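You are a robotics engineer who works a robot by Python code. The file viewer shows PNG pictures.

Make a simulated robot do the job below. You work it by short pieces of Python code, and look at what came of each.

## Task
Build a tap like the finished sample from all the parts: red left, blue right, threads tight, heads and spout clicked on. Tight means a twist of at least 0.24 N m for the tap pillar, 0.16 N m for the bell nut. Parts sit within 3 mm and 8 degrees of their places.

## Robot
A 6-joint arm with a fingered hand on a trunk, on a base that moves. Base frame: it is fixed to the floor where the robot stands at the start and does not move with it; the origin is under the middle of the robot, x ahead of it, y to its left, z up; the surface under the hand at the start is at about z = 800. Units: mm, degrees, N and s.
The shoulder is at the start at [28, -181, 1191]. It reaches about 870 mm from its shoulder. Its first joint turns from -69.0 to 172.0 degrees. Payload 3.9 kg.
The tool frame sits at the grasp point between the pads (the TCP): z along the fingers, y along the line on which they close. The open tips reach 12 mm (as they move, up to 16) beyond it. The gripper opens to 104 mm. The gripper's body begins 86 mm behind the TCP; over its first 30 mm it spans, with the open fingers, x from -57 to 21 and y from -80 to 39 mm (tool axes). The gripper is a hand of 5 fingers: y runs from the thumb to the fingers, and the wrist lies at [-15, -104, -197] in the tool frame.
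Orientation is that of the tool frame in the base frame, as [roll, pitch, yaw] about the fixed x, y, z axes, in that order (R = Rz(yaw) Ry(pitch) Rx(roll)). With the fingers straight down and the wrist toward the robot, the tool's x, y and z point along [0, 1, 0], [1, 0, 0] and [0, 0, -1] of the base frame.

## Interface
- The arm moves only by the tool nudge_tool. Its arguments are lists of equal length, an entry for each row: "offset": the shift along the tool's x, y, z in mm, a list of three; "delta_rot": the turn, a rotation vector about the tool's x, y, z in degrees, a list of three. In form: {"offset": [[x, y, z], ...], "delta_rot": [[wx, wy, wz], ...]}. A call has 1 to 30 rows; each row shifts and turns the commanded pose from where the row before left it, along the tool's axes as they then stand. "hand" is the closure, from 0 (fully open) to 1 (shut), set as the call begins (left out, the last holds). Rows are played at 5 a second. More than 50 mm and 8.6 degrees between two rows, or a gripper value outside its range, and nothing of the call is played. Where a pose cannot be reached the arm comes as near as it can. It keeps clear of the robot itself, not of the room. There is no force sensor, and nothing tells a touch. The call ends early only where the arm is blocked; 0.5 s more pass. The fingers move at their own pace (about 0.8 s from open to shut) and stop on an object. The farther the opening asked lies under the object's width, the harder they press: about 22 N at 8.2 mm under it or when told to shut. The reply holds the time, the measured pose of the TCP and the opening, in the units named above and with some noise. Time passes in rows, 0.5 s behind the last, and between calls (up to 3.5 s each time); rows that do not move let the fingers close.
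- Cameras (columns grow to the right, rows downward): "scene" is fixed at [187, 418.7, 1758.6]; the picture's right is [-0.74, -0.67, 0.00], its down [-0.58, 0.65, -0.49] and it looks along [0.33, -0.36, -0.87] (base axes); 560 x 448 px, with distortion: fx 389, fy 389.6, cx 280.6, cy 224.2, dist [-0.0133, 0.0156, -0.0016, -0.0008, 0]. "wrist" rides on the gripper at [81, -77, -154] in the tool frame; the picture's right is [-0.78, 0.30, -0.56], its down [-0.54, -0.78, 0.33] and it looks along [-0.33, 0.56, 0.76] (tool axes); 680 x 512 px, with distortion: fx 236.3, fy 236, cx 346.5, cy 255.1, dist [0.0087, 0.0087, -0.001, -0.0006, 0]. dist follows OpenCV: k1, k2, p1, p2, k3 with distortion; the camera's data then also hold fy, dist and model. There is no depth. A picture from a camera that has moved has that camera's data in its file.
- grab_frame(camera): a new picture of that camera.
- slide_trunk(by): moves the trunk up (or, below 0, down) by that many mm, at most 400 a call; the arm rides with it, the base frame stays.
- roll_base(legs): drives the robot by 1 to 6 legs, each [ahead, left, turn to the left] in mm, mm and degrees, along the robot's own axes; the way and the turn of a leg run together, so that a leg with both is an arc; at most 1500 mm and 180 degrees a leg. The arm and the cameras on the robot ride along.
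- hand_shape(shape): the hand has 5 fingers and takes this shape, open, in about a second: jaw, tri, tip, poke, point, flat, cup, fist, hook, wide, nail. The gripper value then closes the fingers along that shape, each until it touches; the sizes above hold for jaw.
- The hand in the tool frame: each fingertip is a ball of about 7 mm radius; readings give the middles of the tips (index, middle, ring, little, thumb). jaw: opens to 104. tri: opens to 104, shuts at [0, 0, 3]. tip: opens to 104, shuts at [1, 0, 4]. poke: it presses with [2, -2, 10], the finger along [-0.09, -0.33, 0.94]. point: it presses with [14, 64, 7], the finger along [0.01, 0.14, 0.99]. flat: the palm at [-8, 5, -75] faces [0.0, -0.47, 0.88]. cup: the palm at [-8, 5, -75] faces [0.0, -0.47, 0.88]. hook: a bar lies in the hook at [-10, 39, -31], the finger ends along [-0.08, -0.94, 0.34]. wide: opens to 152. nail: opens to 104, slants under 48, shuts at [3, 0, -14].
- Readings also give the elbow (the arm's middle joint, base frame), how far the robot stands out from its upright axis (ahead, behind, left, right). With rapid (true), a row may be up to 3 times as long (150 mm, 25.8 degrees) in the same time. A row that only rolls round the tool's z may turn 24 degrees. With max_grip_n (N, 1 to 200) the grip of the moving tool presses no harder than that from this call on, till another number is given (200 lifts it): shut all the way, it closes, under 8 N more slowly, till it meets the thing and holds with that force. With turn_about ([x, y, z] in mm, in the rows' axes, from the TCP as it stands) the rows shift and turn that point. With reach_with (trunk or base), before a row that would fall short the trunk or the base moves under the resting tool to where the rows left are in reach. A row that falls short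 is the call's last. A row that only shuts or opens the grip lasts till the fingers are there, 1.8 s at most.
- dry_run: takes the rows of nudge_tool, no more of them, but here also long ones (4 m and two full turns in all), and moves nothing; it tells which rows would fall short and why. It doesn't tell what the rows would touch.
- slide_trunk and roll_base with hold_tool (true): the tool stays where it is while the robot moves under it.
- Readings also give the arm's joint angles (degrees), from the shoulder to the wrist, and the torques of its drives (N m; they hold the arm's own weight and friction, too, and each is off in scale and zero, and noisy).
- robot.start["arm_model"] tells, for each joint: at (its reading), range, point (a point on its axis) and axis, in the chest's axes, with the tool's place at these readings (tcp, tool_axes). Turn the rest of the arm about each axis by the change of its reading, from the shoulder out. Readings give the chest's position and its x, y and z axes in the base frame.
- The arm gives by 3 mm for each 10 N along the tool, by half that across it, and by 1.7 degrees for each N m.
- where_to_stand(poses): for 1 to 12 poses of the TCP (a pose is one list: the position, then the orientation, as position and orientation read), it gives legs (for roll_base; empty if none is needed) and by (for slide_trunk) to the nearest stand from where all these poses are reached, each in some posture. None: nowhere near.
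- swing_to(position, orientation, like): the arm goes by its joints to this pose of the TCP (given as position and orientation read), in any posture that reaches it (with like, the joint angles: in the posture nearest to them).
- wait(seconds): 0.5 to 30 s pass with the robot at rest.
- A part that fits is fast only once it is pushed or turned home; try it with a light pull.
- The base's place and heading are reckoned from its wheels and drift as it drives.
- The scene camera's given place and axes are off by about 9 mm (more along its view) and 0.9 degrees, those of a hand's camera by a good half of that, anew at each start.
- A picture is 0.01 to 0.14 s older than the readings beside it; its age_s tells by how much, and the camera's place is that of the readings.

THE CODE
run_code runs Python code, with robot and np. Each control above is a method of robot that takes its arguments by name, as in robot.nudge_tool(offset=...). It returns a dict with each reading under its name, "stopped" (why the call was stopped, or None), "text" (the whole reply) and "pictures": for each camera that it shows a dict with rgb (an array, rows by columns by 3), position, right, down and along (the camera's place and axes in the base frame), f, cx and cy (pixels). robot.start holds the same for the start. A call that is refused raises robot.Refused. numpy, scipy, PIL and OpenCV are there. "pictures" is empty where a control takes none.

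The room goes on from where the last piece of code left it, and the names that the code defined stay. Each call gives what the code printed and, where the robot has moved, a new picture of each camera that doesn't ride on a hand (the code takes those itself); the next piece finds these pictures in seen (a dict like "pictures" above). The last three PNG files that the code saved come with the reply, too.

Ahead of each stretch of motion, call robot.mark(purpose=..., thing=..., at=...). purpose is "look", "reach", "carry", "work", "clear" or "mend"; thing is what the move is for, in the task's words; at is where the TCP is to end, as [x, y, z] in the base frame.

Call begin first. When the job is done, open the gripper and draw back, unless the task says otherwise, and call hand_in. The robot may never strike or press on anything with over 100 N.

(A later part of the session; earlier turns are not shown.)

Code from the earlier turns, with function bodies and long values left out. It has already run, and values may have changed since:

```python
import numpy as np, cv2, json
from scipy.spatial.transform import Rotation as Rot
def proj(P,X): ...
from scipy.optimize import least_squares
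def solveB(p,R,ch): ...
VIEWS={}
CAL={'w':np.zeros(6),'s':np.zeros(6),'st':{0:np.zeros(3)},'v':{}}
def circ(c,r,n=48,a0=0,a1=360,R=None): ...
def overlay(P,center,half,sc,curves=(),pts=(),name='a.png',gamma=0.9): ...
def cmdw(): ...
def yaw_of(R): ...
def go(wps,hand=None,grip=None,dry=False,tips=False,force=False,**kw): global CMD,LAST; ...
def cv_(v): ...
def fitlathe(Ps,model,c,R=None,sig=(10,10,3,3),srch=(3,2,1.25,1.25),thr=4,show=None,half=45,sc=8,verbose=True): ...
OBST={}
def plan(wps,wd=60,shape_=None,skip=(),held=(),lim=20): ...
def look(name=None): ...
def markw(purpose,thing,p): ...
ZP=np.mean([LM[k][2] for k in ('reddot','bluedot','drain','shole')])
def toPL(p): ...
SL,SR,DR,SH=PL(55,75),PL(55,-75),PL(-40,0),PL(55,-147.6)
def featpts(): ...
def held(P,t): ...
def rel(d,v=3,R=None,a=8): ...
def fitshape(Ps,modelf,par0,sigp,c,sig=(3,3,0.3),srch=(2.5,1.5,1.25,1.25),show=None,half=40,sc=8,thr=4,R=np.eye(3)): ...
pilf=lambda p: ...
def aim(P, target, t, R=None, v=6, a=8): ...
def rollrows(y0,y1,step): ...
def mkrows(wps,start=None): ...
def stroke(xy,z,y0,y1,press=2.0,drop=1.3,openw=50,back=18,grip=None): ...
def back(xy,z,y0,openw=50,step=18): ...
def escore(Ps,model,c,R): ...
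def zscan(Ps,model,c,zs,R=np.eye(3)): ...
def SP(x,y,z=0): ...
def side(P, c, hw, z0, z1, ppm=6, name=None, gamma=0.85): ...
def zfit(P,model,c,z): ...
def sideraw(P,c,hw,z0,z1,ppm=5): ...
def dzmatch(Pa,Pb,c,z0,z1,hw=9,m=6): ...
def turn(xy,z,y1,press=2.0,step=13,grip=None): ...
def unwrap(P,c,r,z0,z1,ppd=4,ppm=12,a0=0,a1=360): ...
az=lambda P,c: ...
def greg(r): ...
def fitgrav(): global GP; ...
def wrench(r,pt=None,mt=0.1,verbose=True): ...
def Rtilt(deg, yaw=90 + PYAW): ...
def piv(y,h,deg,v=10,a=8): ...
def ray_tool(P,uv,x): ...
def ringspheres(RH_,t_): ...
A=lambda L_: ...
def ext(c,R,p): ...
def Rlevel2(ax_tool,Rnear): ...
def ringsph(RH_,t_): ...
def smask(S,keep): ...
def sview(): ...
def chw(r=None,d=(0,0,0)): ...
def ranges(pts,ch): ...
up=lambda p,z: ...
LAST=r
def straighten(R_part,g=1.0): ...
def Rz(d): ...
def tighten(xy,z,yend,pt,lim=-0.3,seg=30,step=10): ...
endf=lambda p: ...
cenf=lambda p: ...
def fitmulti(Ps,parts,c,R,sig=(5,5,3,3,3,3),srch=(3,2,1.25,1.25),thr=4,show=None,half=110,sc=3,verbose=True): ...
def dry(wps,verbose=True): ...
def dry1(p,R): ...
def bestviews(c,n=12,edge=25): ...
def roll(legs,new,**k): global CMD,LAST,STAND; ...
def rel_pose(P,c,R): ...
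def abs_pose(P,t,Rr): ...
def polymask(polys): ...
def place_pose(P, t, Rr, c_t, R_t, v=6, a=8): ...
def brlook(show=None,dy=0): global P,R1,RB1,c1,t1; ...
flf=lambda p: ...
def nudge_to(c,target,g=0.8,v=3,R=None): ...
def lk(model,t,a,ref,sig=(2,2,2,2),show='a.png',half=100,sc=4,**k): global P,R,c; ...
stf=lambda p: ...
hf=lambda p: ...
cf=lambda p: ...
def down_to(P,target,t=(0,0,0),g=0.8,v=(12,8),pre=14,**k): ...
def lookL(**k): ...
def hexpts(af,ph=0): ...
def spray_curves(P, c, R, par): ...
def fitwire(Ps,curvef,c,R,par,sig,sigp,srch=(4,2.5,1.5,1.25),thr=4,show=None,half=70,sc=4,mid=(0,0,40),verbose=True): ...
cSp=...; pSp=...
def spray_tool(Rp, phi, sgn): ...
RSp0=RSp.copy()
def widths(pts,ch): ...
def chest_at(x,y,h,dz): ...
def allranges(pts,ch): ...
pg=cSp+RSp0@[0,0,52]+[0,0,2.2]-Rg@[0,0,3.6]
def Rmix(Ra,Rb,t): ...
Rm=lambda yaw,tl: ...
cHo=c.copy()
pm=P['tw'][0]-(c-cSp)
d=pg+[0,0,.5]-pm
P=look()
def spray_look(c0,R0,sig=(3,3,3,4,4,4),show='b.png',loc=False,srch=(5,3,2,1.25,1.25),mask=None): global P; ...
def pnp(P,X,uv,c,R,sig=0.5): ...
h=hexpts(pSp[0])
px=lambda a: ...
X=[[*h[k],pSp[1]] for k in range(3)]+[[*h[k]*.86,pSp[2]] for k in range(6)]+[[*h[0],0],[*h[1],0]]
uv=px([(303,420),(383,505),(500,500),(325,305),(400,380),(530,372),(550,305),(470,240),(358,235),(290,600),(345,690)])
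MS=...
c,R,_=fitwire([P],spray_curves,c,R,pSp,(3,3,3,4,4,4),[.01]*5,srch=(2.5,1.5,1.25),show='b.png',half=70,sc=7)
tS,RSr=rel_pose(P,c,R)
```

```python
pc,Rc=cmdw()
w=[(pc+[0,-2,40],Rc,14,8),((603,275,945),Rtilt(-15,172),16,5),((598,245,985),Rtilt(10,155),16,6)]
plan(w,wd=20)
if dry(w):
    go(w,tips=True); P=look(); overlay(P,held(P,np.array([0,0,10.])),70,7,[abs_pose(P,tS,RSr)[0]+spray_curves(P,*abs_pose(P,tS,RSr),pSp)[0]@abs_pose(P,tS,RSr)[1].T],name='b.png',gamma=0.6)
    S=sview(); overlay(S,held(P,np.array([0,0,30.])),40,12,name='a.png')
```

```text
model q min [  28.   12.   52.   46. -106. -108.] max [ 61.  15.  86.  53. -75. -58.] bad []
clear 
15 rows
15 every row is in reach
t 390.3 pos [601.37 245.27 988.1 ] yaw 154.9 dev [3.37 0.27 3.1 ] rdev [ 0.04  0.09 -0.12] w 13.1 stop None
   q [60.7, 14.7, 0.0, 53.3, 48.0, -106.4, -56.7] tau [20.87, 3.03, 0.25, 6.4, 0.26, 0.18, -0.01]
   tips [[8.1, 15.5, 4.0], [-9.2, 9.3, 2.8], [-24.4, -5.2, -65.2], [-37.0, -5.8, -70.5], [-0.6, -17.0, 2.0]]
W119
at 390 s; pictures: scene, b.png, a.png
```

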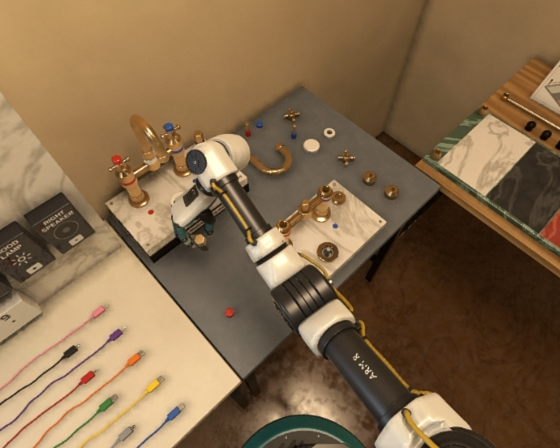

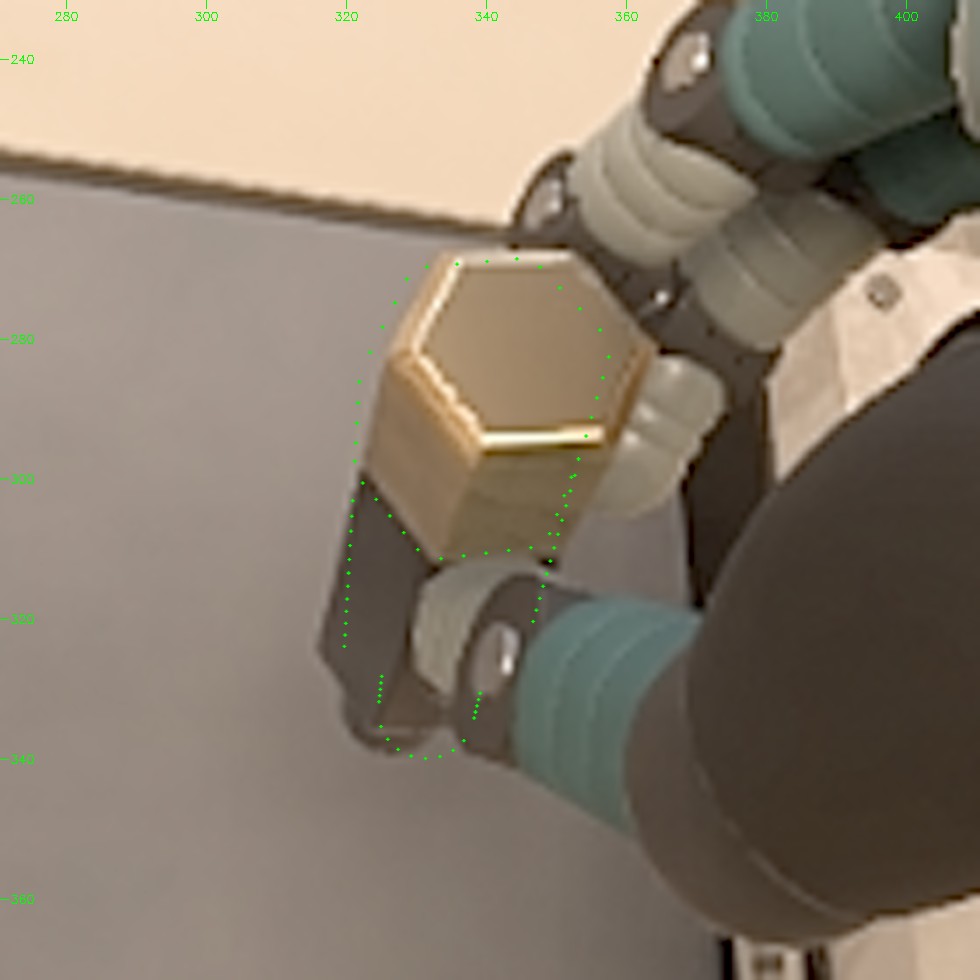

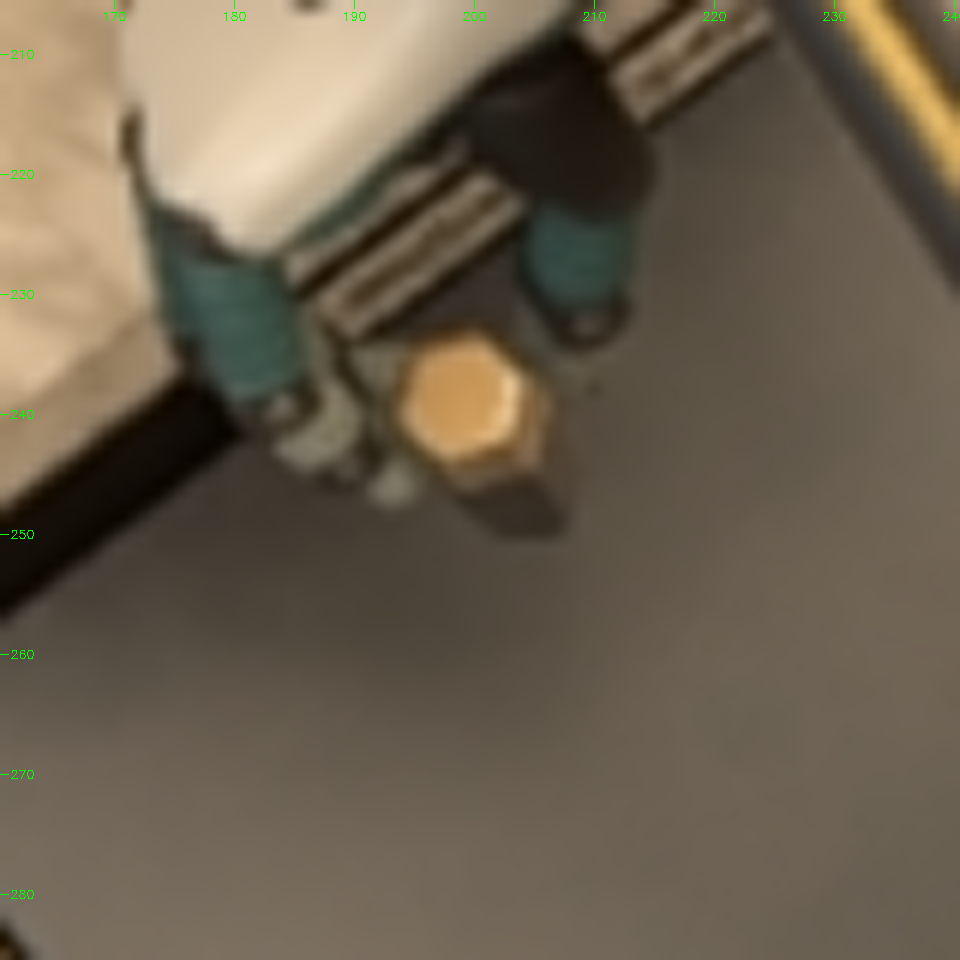

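```python
def spray_curves2(P,c,R,par):
    af,Lb,Lt,rt,lt,ag,ch_=par; h=hexpts(af); g=hexpts(ag); gt=hexpts(ag-2*ch_); cam=R.T@(P['position']-c); nf=(h+np.roll(h,-1,0))/2; vis=((cam[:2]-nf)*nf).sum(1)>1; out=[]
    seg=lambda a,b,n:(np.array(a)+np.linspace(.15,.85,n)[:,None]*(np.array(b)-a),np.tile((np.array(b)-a)/np.linalg.norm(np.array(b)-a),(n,1)))
    for k in range(6):
        k1=(k+1)%6
        if vis[k] or vis[k-1]: out.append(seg([*h[k],0],[*h[k],Lb],10)); out.append(seg([*g[k],Lb],[*g[k],Lt],5))
        if vis[k]:
            out.append(seg([*g[k],Lb],[*g[k1],Lb],5))
            out.append(seg([*h[k],0],[*h[k1],0],4))
        elif cam[2]>Lt: out.append(seg([*g[k],Lt],[*g[k1],Lt],5))
    az=np.arctan2(cam[1],cam[0]); d=np.hypot(*cam[:2])
    for s in (1,-1):
        a=az+s*np.arccos(min(1,rt/d)); out.append(seg([rt*np.cos(a),rt*np.sin(a),-lt],[rt*np.cos(a),rt*np.sin(a),-lt*.5],4))
    a=az+np.radians(np.linspace(-70,70,10))+(np.pi if cam[2]<-lt else 0); out.append((np.c_[rt*np.cos(a),rt*np.sin(a),-lt+0*a],np.c_[-np.sin(a),np.cos(a),0*a]))
    return np.concatenate([o[0] for o in out]),np.concatenate([o[1] for o in out])
Ps=[cv_(v) for v in ('W18','W13','W16','W81','W83','W101','W3','W2','W103')]
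cSp2,RSp2,pS2=fitwire(Ps,spray_curves2,cSp,RSp0,[23.3,60,83.5,7.5,23.8,23.3,1.5],(2,2,1,.5,.5,2),(1,3,3,1,3,1,.01),srch=(3,2,1.25,1.25),show='a.png',half=100,sc=3)
MS=polymask([[(329,322),(332,314),(340,311),(349,312),(354,317),(369,318),(380,296),(400,280),(680,200),(680,512),(380,368),(357,351),(340,342),(334,336),(331,331)],[(343,266),(345,252),(380,200),(680,200),(680,300),(378,287),(366,305),(357,305),(367,281),(353,265)]])
P['mask']=MS; px=lambda a:(np.array(a)+.5)/7-.5+[271,232]
h=hexpts(pS2[0]); X=[[*h[k],pS2[1]] for k in range(3)]+[[*h[k],pS2[2]] for k in range(6)]+[[*h[0],0]]
c,R=abs_pose(P,tS,RSr); c,R=pnp(P,X,px([(362,472),(437,565),(553,565),(392,350),(478,455),(612,447),(660,350),(570,251),(440,252),(320,652)]),c,R)
c,R,_=fitwire([P],spray_curves2,c,R,pS2,(3,3,3,4,4,4),[.01]*7,srch=(2.5,1.5,1.25),show='b.png',half=70,sc=7); tS,RSr=rel_pose(P,c,R); print(tS,RSr.round(2),'grip at s',((np.array([0,0,4])-tS)@RSr[:,2]))
overlay(S,c+R@[0,0,40],30,16,[c+spray_curves2(S,c,R,pS2)[0]@R.T],name='c.png');
```

```text
wire c [670.75 305.68 812.43] z [-1.   -0.05  0.  ] x [ 0.05 -1.    0.01] drot [-0.84 -0.04  0.  ] par [22.95 58.15 81.91  7.41 25.6  23.43  1.5 ] 
   sd [0.06 0.04 0.08 0.16 0.09 0.05 0.06 0.08 0.12 0.05 0.12 0.07 0.01] rms 0.32 inl 502/575
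pnp res [ 0.3 -1.  -0.  -0.3  1.1 -1.4 -0.2  0.5 -0.7  0.6 -0.2  0.8 -0.7 -0.7  0.4 -0.1  0.8  0.  -0.4  1.2]
wire c [605.04 237.82 930.88] z [-0.21  0.17  0.96] x [-0.98 -0.01 -0.21] drot [ 1.09 -0.09  0.42] par [22.95 58.15 81.91  7.41 25.6  23.43  1.5 ] 
   sd [0.28 0.2  0.74 0.23 0.18 0.66 0.01 0.01 0.01 0.01 0.01 0.01 0.01] rms 0.27 inl 56/63
[-17.21  -4.29  54.16] [[ 0.83 -0.36  0.43]
 [-0.43 -0.9   0.06]
 [ 0.36 -0.23 -0.9 ]] grip at s 52.87954699496887
at 390 s; pictures: a.png, b.png, c.png
```

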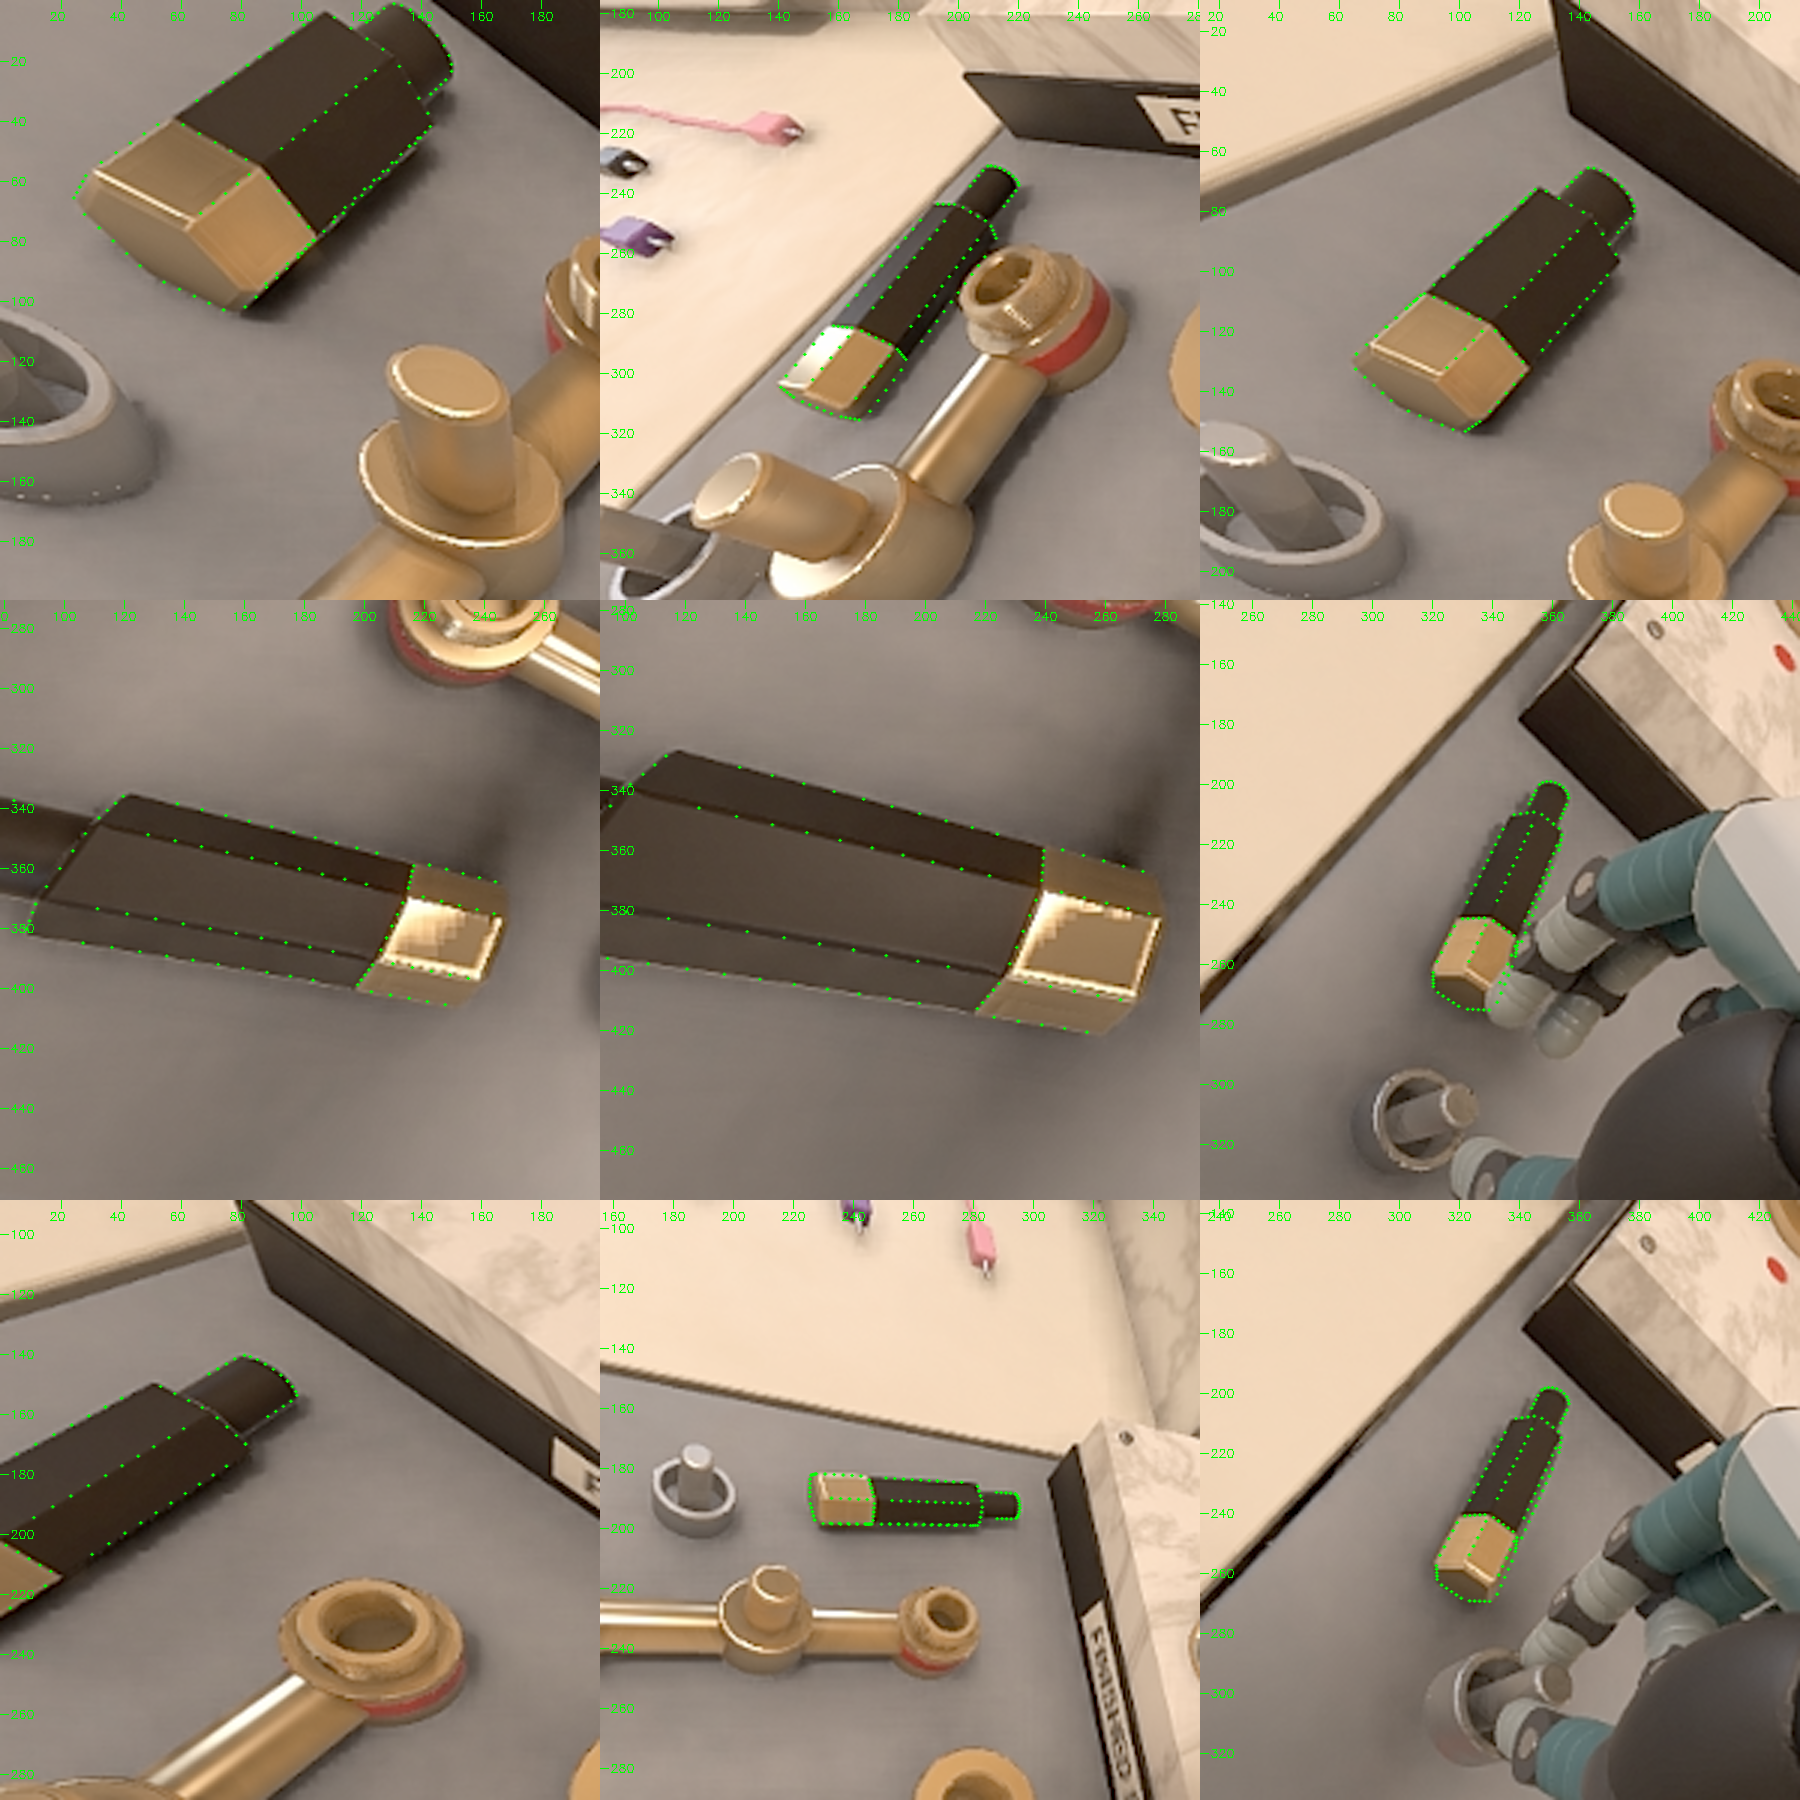

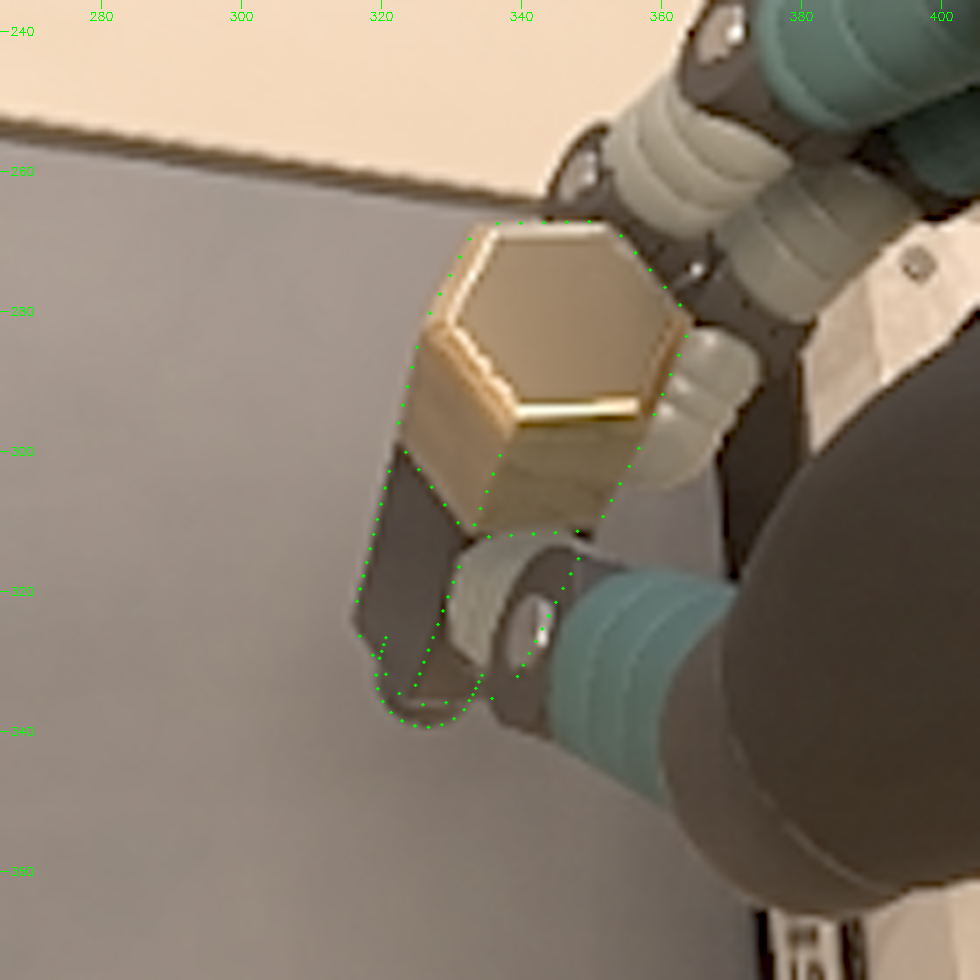

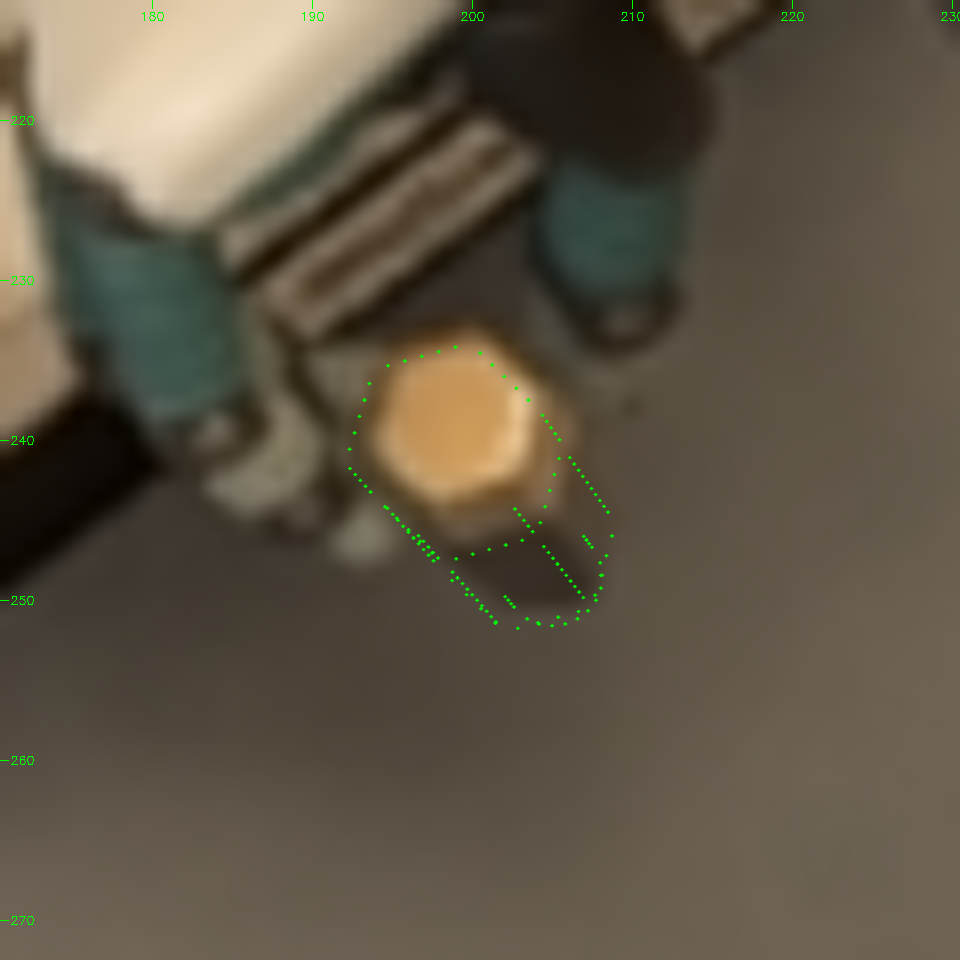

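```python
r=roll([[20,-165,0]],3)
P=lookL(stand=True,srch=(8,5,3,2,1.25)); P['mask']=MS
c,R,_=fitwire([P],spray_curves2,*abs_pose(P,tS,RSr),pS2,(3,3,1,4,4,4),[.01]*7,srch=(4,2.5,1.5,1.25),show='b.png',half=70,sc=7); tS,RSr=rel_pose(P,c,R); print(tS,RSr[:,2].round(3))
cSt=up((cHo+SH)/2,ZP+12.7)
for a in (41,101,161,221,281,341):
    Rt=Rz(a)@RSr.T; print(a,round(yaw_of(Rt)),[solveB(cSt+[0,0,dz]-Rt@tS,Rt,chw()) for dz in (0,35,70)])
```

```text
392.6 [16.5, 336.5, 0.2] None [619.11  71.4  986.7 ] [615.75  71.16 983.59]
W120
loc W120 [ 0.05 -0.05 -0.1   0.01 -0.03  0.02] [ -3.39 -11.82  -0.37] rms 0.15 inl 105/106 ['reddot', 'eF', 'eL', 'sFL', 'sNL']
wire c [622.28  64.81 931.88] z [-0.2   0.16  0.97] x [-0.98  0.02 -0.2 ] drot [ 0.69  0.72 -0.91] par [22.95 58.15 81.91  7.41 25.6  23.43  1.5 ] 
   sd [0.22 0.18 0.56 0.19 0.18 0.61 0.01 0.01 0.01 0.01 0.01 0.01 0.01] rms 0.14 inl 61/64
[-16.74  -4.17  54.67] [ 0.41  0.06 -0.91]
41 18 [array([  0.17,  36.03, 105.25,  -1.18, -74.1 ,  91.2 ]), array([  1.17,  39.87, 109.61,   2.53, -79.25,  91.84]), array([  2.69,  43.96, 113.36,   6.57, -84.06,  92.78])]
101 78 [array([ -3.2 ,  62.88,  93.11,  75.  , -41.76,  17.41]), array([ -6.39,  70.62,  96.85,  78.65, -38.81,  22.4 ]), array([-13.25,  83.06,  99.88,  86.32, -30.65,  26.85])]
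161 138 [None, None, None]
221 -162 [None, None, None]
281 -102 [None, None, None]
341 -42 [array([  27.76,   13.13,   75.35,  -35.65, -107.38,  124.21]), array([  29.64,   13.89,   78.94,  -36.3 , -111.41,  120.32]), None]
at 393 s; pictures: scene, b.png
```

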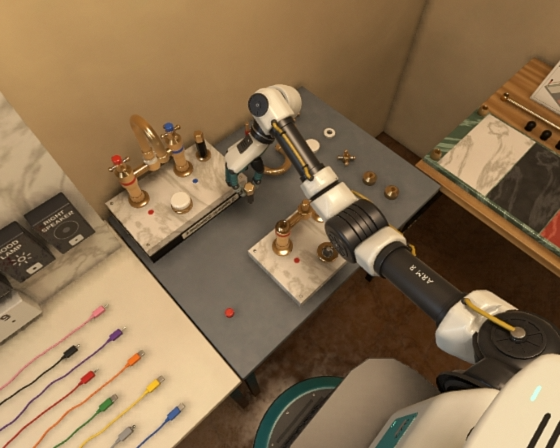

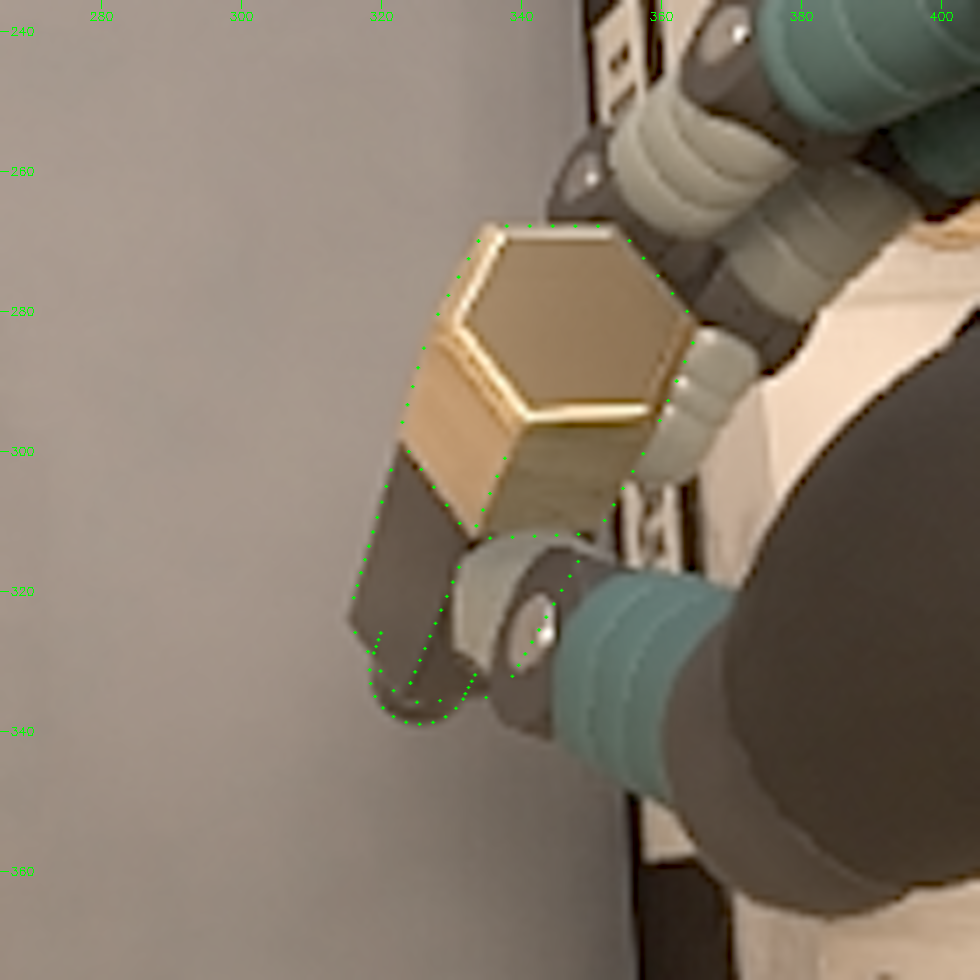

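```python
RSt=Rz(101); ph=place_pose(P,tS,RSr,cSt+[0,0,33],RSt); print(ph[0],yaw_of(ph[1]))
w=[((608,-20,985),Rtilt(16,128),30,8),((580,-105,965),Rtilt(21,100),28,8),(ph[0]+[40,0,18],Rmix(Rtilt(21,100),ph[1],.8),24,8),(ph[0]+[10,0,6],ph[1],14,8),(ph[0],ph[1],7,8)]
hs_=[(*(tS+RSr@[0,0,s]),14 if s>=0 else 8,'part') for s in (-20,0,20,40,60,75)]
Q=plan(w,wd=20,held=hs_); print(Q[::2].round())
if dry(w):
    go(w,tips=True); P=lookL(); P['mask']=MS
    c,R,_=fitwire([P],spray_curves2,*abs_pose(P,tS,RSr),pS2,(3,3,1,4,4,4),[.01]*7,srch=(4,2.5,1.5,1.25),show='b.png',half=70,sc=7); tS,RSr=rel_pose(P,c,R); print(tS,RSr[:,2].round(3),'tail',c+R@[0,0,-pS2[4]]-cSt)
```

```text
[ 481.32 -156.43  928.32] 78.39408061253086
model q min [  -8.   18.   54.   50. -104.  -53.] max [ 59.  71.  97.  79. -38.  22.] bad []
clear holder/part 0@16, plate/part 12@16
17 rows
[[  59.   18.   54.   50. -104.  -53.]
 [  57.   24.   56.   53. -100.  -43.]
 [  52.   29.   60.   57.  -95.  -32.]
 [  45.   36.   66.   61.  -87.  -20.]
 [  35.   43.   74.   66.  -78.   -8.]
 [  21.   52.   83.   72.  -66.    4.]
 [   8.   60.   90.   75.  -53.   13.]
 [  -3.   67.   95.   77.  -42.   21.]
 [  -8.   71.   97.   79.  -38.   22.]]
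17 every row is in reach
t 396.3 pos [ 482.87 -157.14  934.8 ] yaw 78.3 dev [ 1.55 -0.71  6.48] rdev [0.28 0.13 0.02] w 13.0 stop None
   q [-8.2, 72.1, 0.0, 98.3, 78.1, -37.3, 24.5] tau [8.65, 16.18, 0.27, 2.02, -0.68, 0.92, -0.08]
   tips [[8.1, 15.5, 4.0], [-9.0, 9.1, 4.2], [-24.4, -5.2, -65.2], [-37.0, -5.8, -70.5], [-0.9, -16.1, 2.3]]
W121
loc W121 [-1.68  0.16  0.62  0.08 -0.12 -0.11]  rms 0.19 inl 137/141 ['reddot', 'bluedot', 'smp_red', 'smp_blue', 'eF', 'eR']
wire c [ 483.65 -146.31  877.07] z [-0.01 -0.03  1.  ] x [-0.2   0.98  0.03] drot [ 1.49 -0.76  0.51] par [22.95 58.15 81.91  7.41 25.6  23.43  1.5 ] 
   sd [0.32 0.17 0.67 0.15 0.24 0.79 0.01 0.01 0.01 0.01 0.01 0.01 0.01] rms 0.20 inl 44/47
[-15.84  -3.75  55.41] [ 0.38  0.05 -0.92] tail [-1.78  3.46  8.  ]
at 396 s; pictures: scene, b.png
```

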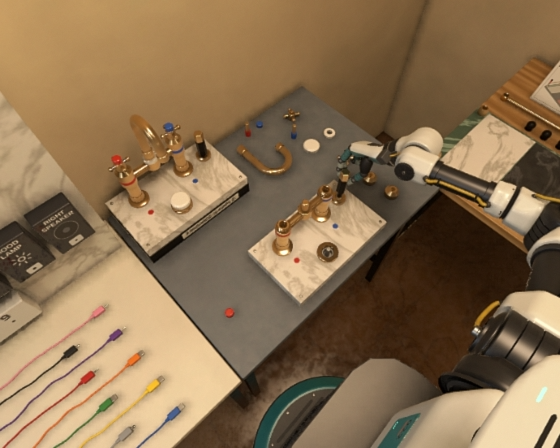

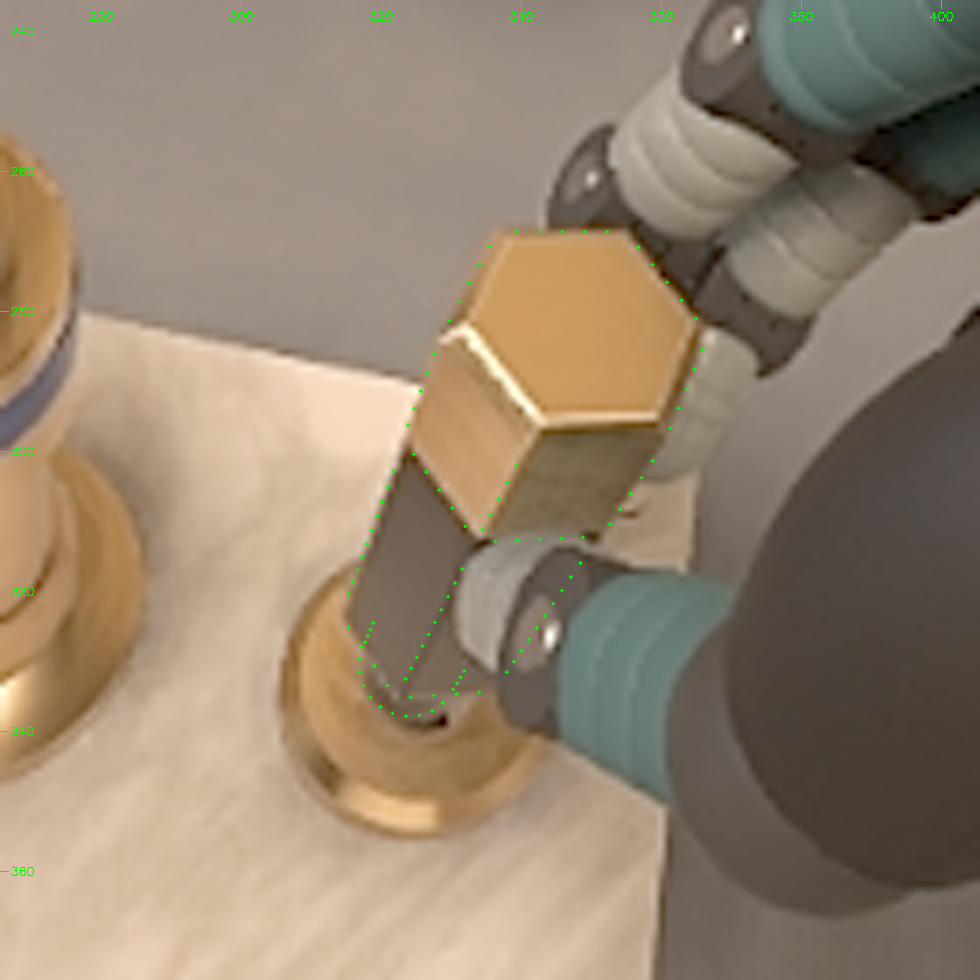

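```python
def splook(show='b.png'):
    global P,c,R,tS,RSr
    P=lookL(); P['mask']=MS
    c,R,_=fitwire([P],spray_curves2,*abs_pose(P,tS,RSr),pS2,(2,2,.7,3,3,3),[.01]*7,srch=(4,2.5,1.5,1.25),show=show,half=70,sc=7); tS,RSr=rel_pose(P,c,R); print(tS,RSr[:,2].round(3),'tail',c+R@[0,0,-pS2[4]]-cSt)
ch_,_=fitlathe([P],[('c',21.8,18.8,-80,80),('c',21.8,28.1,-80,80)],cSt-[0,0,31.5],sig=(2,2,.2,.1)); print(ch_-cSt)
go([place_pose(P,tS,RSr,cSt+[-0.2,0.3,pS2[4]+2],RSt,3,2)]); splook()
```

```text
fit c [ 485.64 -148.8   811.99] tilt [-0. -0.] sd [0.14 0.16 0.2  0.1  0.1 ] rms 0.10 inl 25/25
[ -0.1    0.18 -31.5 ]
t 397.3 pos [ 484.37 -157.75  928.3 ] yaw 77.7 dev [ 0.53 -0.71  5.72] rdev [ 0.07 -0.16 -0.02] w 12.3 stop None
   q [-6.5, 69.2, 0.0, 98.2, 72.9, -39.8, 25.7] tau [7.83, 16.42, 0.23, 2.33, -0.82, 1.04, -0.04]
W122
loc W122 [-1.31  1.22  0.1   0.07 -0.08 -0.05]  rms 0.23 inl 128/131 ['reddot', 'bluedot', 'smp_red', 'smp_blue', 'eF', 'eR']
wire c [ 483.55 -149.11  870.83] z [-0. -0.  1.] x [-0.27  0.96  0.  ] drot [0.23 0.12 4.82] par [22.95 58.15 81.91  7.41 25.6  23.43  1.5 ] 
   sd [0.27 0.18 0.6  0.15 0.22 0.68 0.01 0.01 0.01 0.01 0.01 0.01 0.01] rms 0.17 inl 37/44
[-15.56  -5.75  55.45] [ 0.38  0.06 -0.92] tail [-2.11 -0.04  1.74]
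at 397 s; pictures: scene, b.png
```

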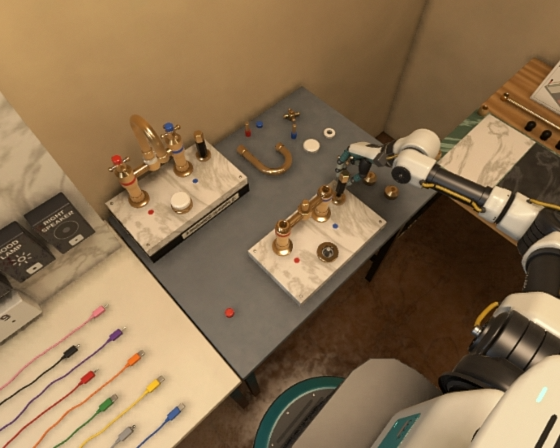

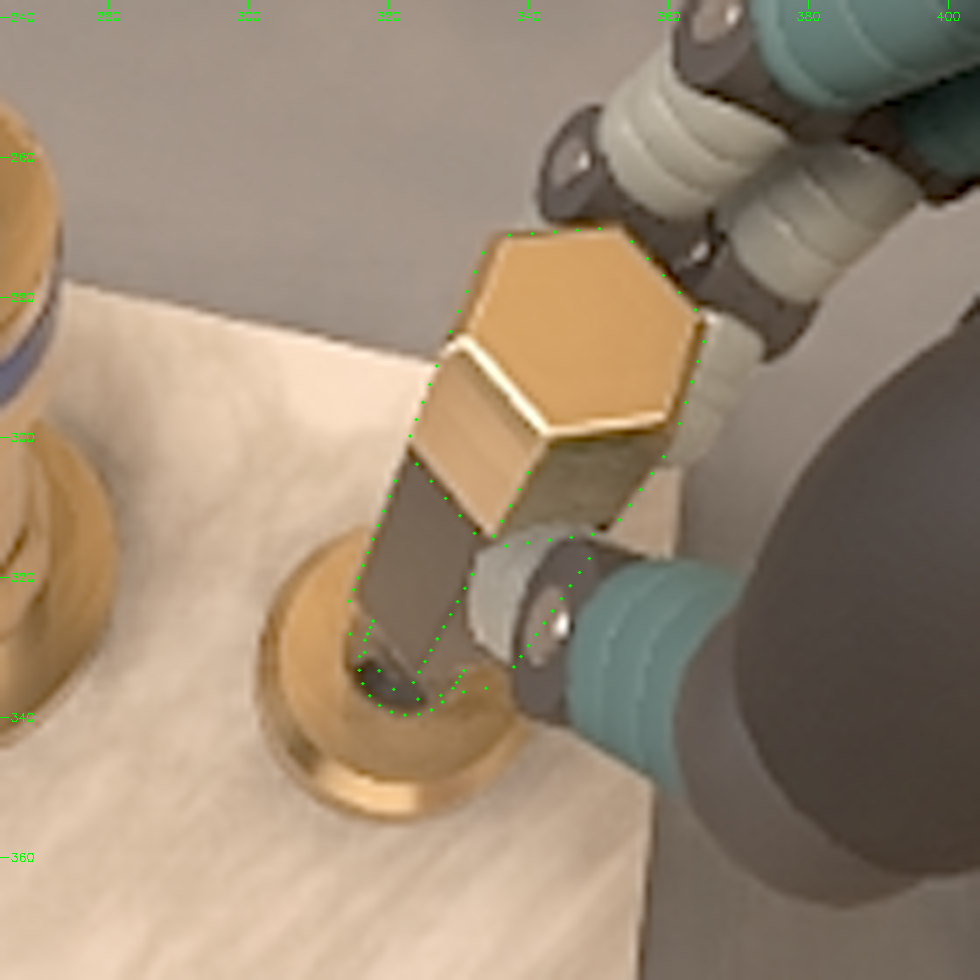

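```python
go([rel([2.1,0.1,-0.5],3),rel([2.1,0.1,-11],3)],tips=True); splook(); wrench(LAST);
```

```text
t 398.6 pos [ 487.18 -156.67  923.4 ] yaw 78.0 dev [ 1.24  0.28 11.82] rdev [ 0.08 -0.63  0.09] w 13.0 stop None
   q [-4.3, 66.1, 0.0, 96.9, 71.4, -41.7, 23.7] tau [3.64, 11.93, 0.29, 0.95, -0.36, -0.38, -0.28]
   tips [[9.9, 13.7, 4.1], [-8.6, 8.5, 2.3], [-24.4, -5.2, -65.2], [-37.0, -5.8, -70.5], [2.2, -17.5, 3.3]]
W123
loc W123 [-1.41  0.63 -0.74  0.11 -0.16 -0.07]  rms 0.14 inl 130/132 ['reddot', 'bluedot', 'smp_red', 'smp_blue', 'eF', 'eR']
wire c [ 487.18 -146.49  865.46] z [0.   0.01 1.  ] x [-0.19  0.98 -0.  ] drot [-0.24  0.73 -5.  ] par [22.95 58.15 81.91  7.41 25.6  23.43  1.5 ] 
   sd [0.3  0.15 0.55 0.12 0.23 0.62 0.01 0.01 0.01 0.01 0.01 0.01 0.01] rms 0.17 inl 46/48
[-14.08  -5.4   56.16] [ 0.39  0.07 -0.92] tail [ 1.4   2.38 -3.63]
   F [  1.6   0.7 -11.7] M [ 0.06 -0.02  0.1 ] sd Mz 0.10 dtau [-5.13 -3.2  -1.68  0.4  -1.28 -0.25]
at 399 s; pictures: scene, b.png
```

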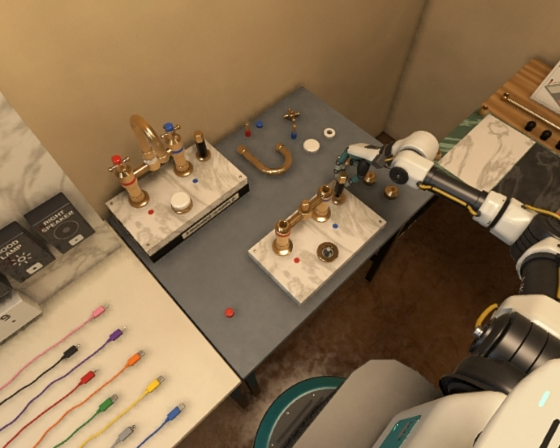

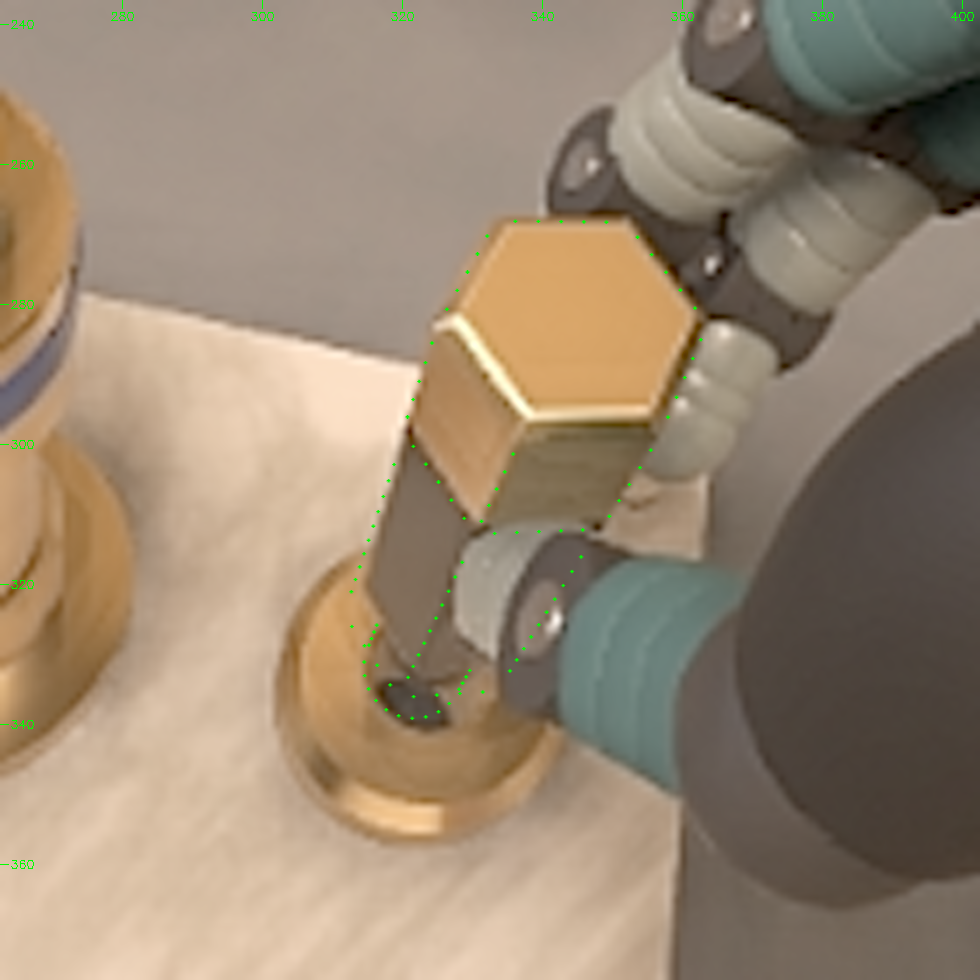

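```python
px=lambda a:(np.array(a)+.5)/7-.5+[263,237]
X=[[*h[k],pS2[1]] for k in range(3)]+[[*h[k],pS2[2]] for k in range(6)]+[[*h[0],0],[*h[1],0]]
c2,R2=pnp(P,X,px([(412,425),(482,522),(600,528),(435,325),(530,425),(655,420),(700,320),(628,220),(497,220),(367,590),(415,675)]),c,R)
c2,R2,_=fitwire([P],spray_curves2,c2,R2,pS2,(2,2,2,3,3,3),[.01]*7,srch=(2,1.5,1.25),show='b.png',half=50,sc=10); print(rel_pose(P,c2,R2)[0],'tail',c2+R2@[0,0,-pS2[4]]-cSt,'grip',c2+R2@[0,0,52]-cSt)
ch_,Rh_=fitlathe([P],[('c',21.8,18.8,-80,80),('c',21.8,28.1,-80,80)],cSt-[0,0,31.5],sig=(2,2,.2,.1)); print(ch_-cSt)
S=sview(); overlay(S,cSt+[0,0,45],30,16,[c2+spray_curves2(S,c2,R2,pS2)[0]@R2.T,circ(cSt,19,30)],name='c.png');
```

```text
pnp res [ 0.1 -0.5 -0.1 -0.2  0.4 -1.8  0.8 -0.3 -1.6  0.9 -0.1  1.   0.3 -0.1 -0.6  0.1  0.1  0.1 -0.5  0.5  0.3 -0. ]
wire c [ 490.86 -148.23  864.71] z [-0.04  0.02  1.  ] x [-0.17  0.98 -0.03] drot [ 0.47 -0.82 -0.67] par [22.95 58.15 81.91  7.41 25.6  23.43  1.5 ] 
   sd [0.33 0.19 0.79 0.18 0.22 0.63 0.01 0.01 0.01 0.01 0.01 0.01 0.01] rms 0.24 inl 53/54
[-15.24  -1.49  56.78] tail [ 6.15  0.15 -4.35] grip [ 3.01  2.01 73.17]
fit c [ 485.9  -148.72  811.99] tilt [0. 0.] sd [0.15 0.18 0.2  0.1  0.1 ] rms 0.12 inl 19/19
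[  0.16   0.26 -31.5 ]
at 399 s; pictures: b.png, c.png
```

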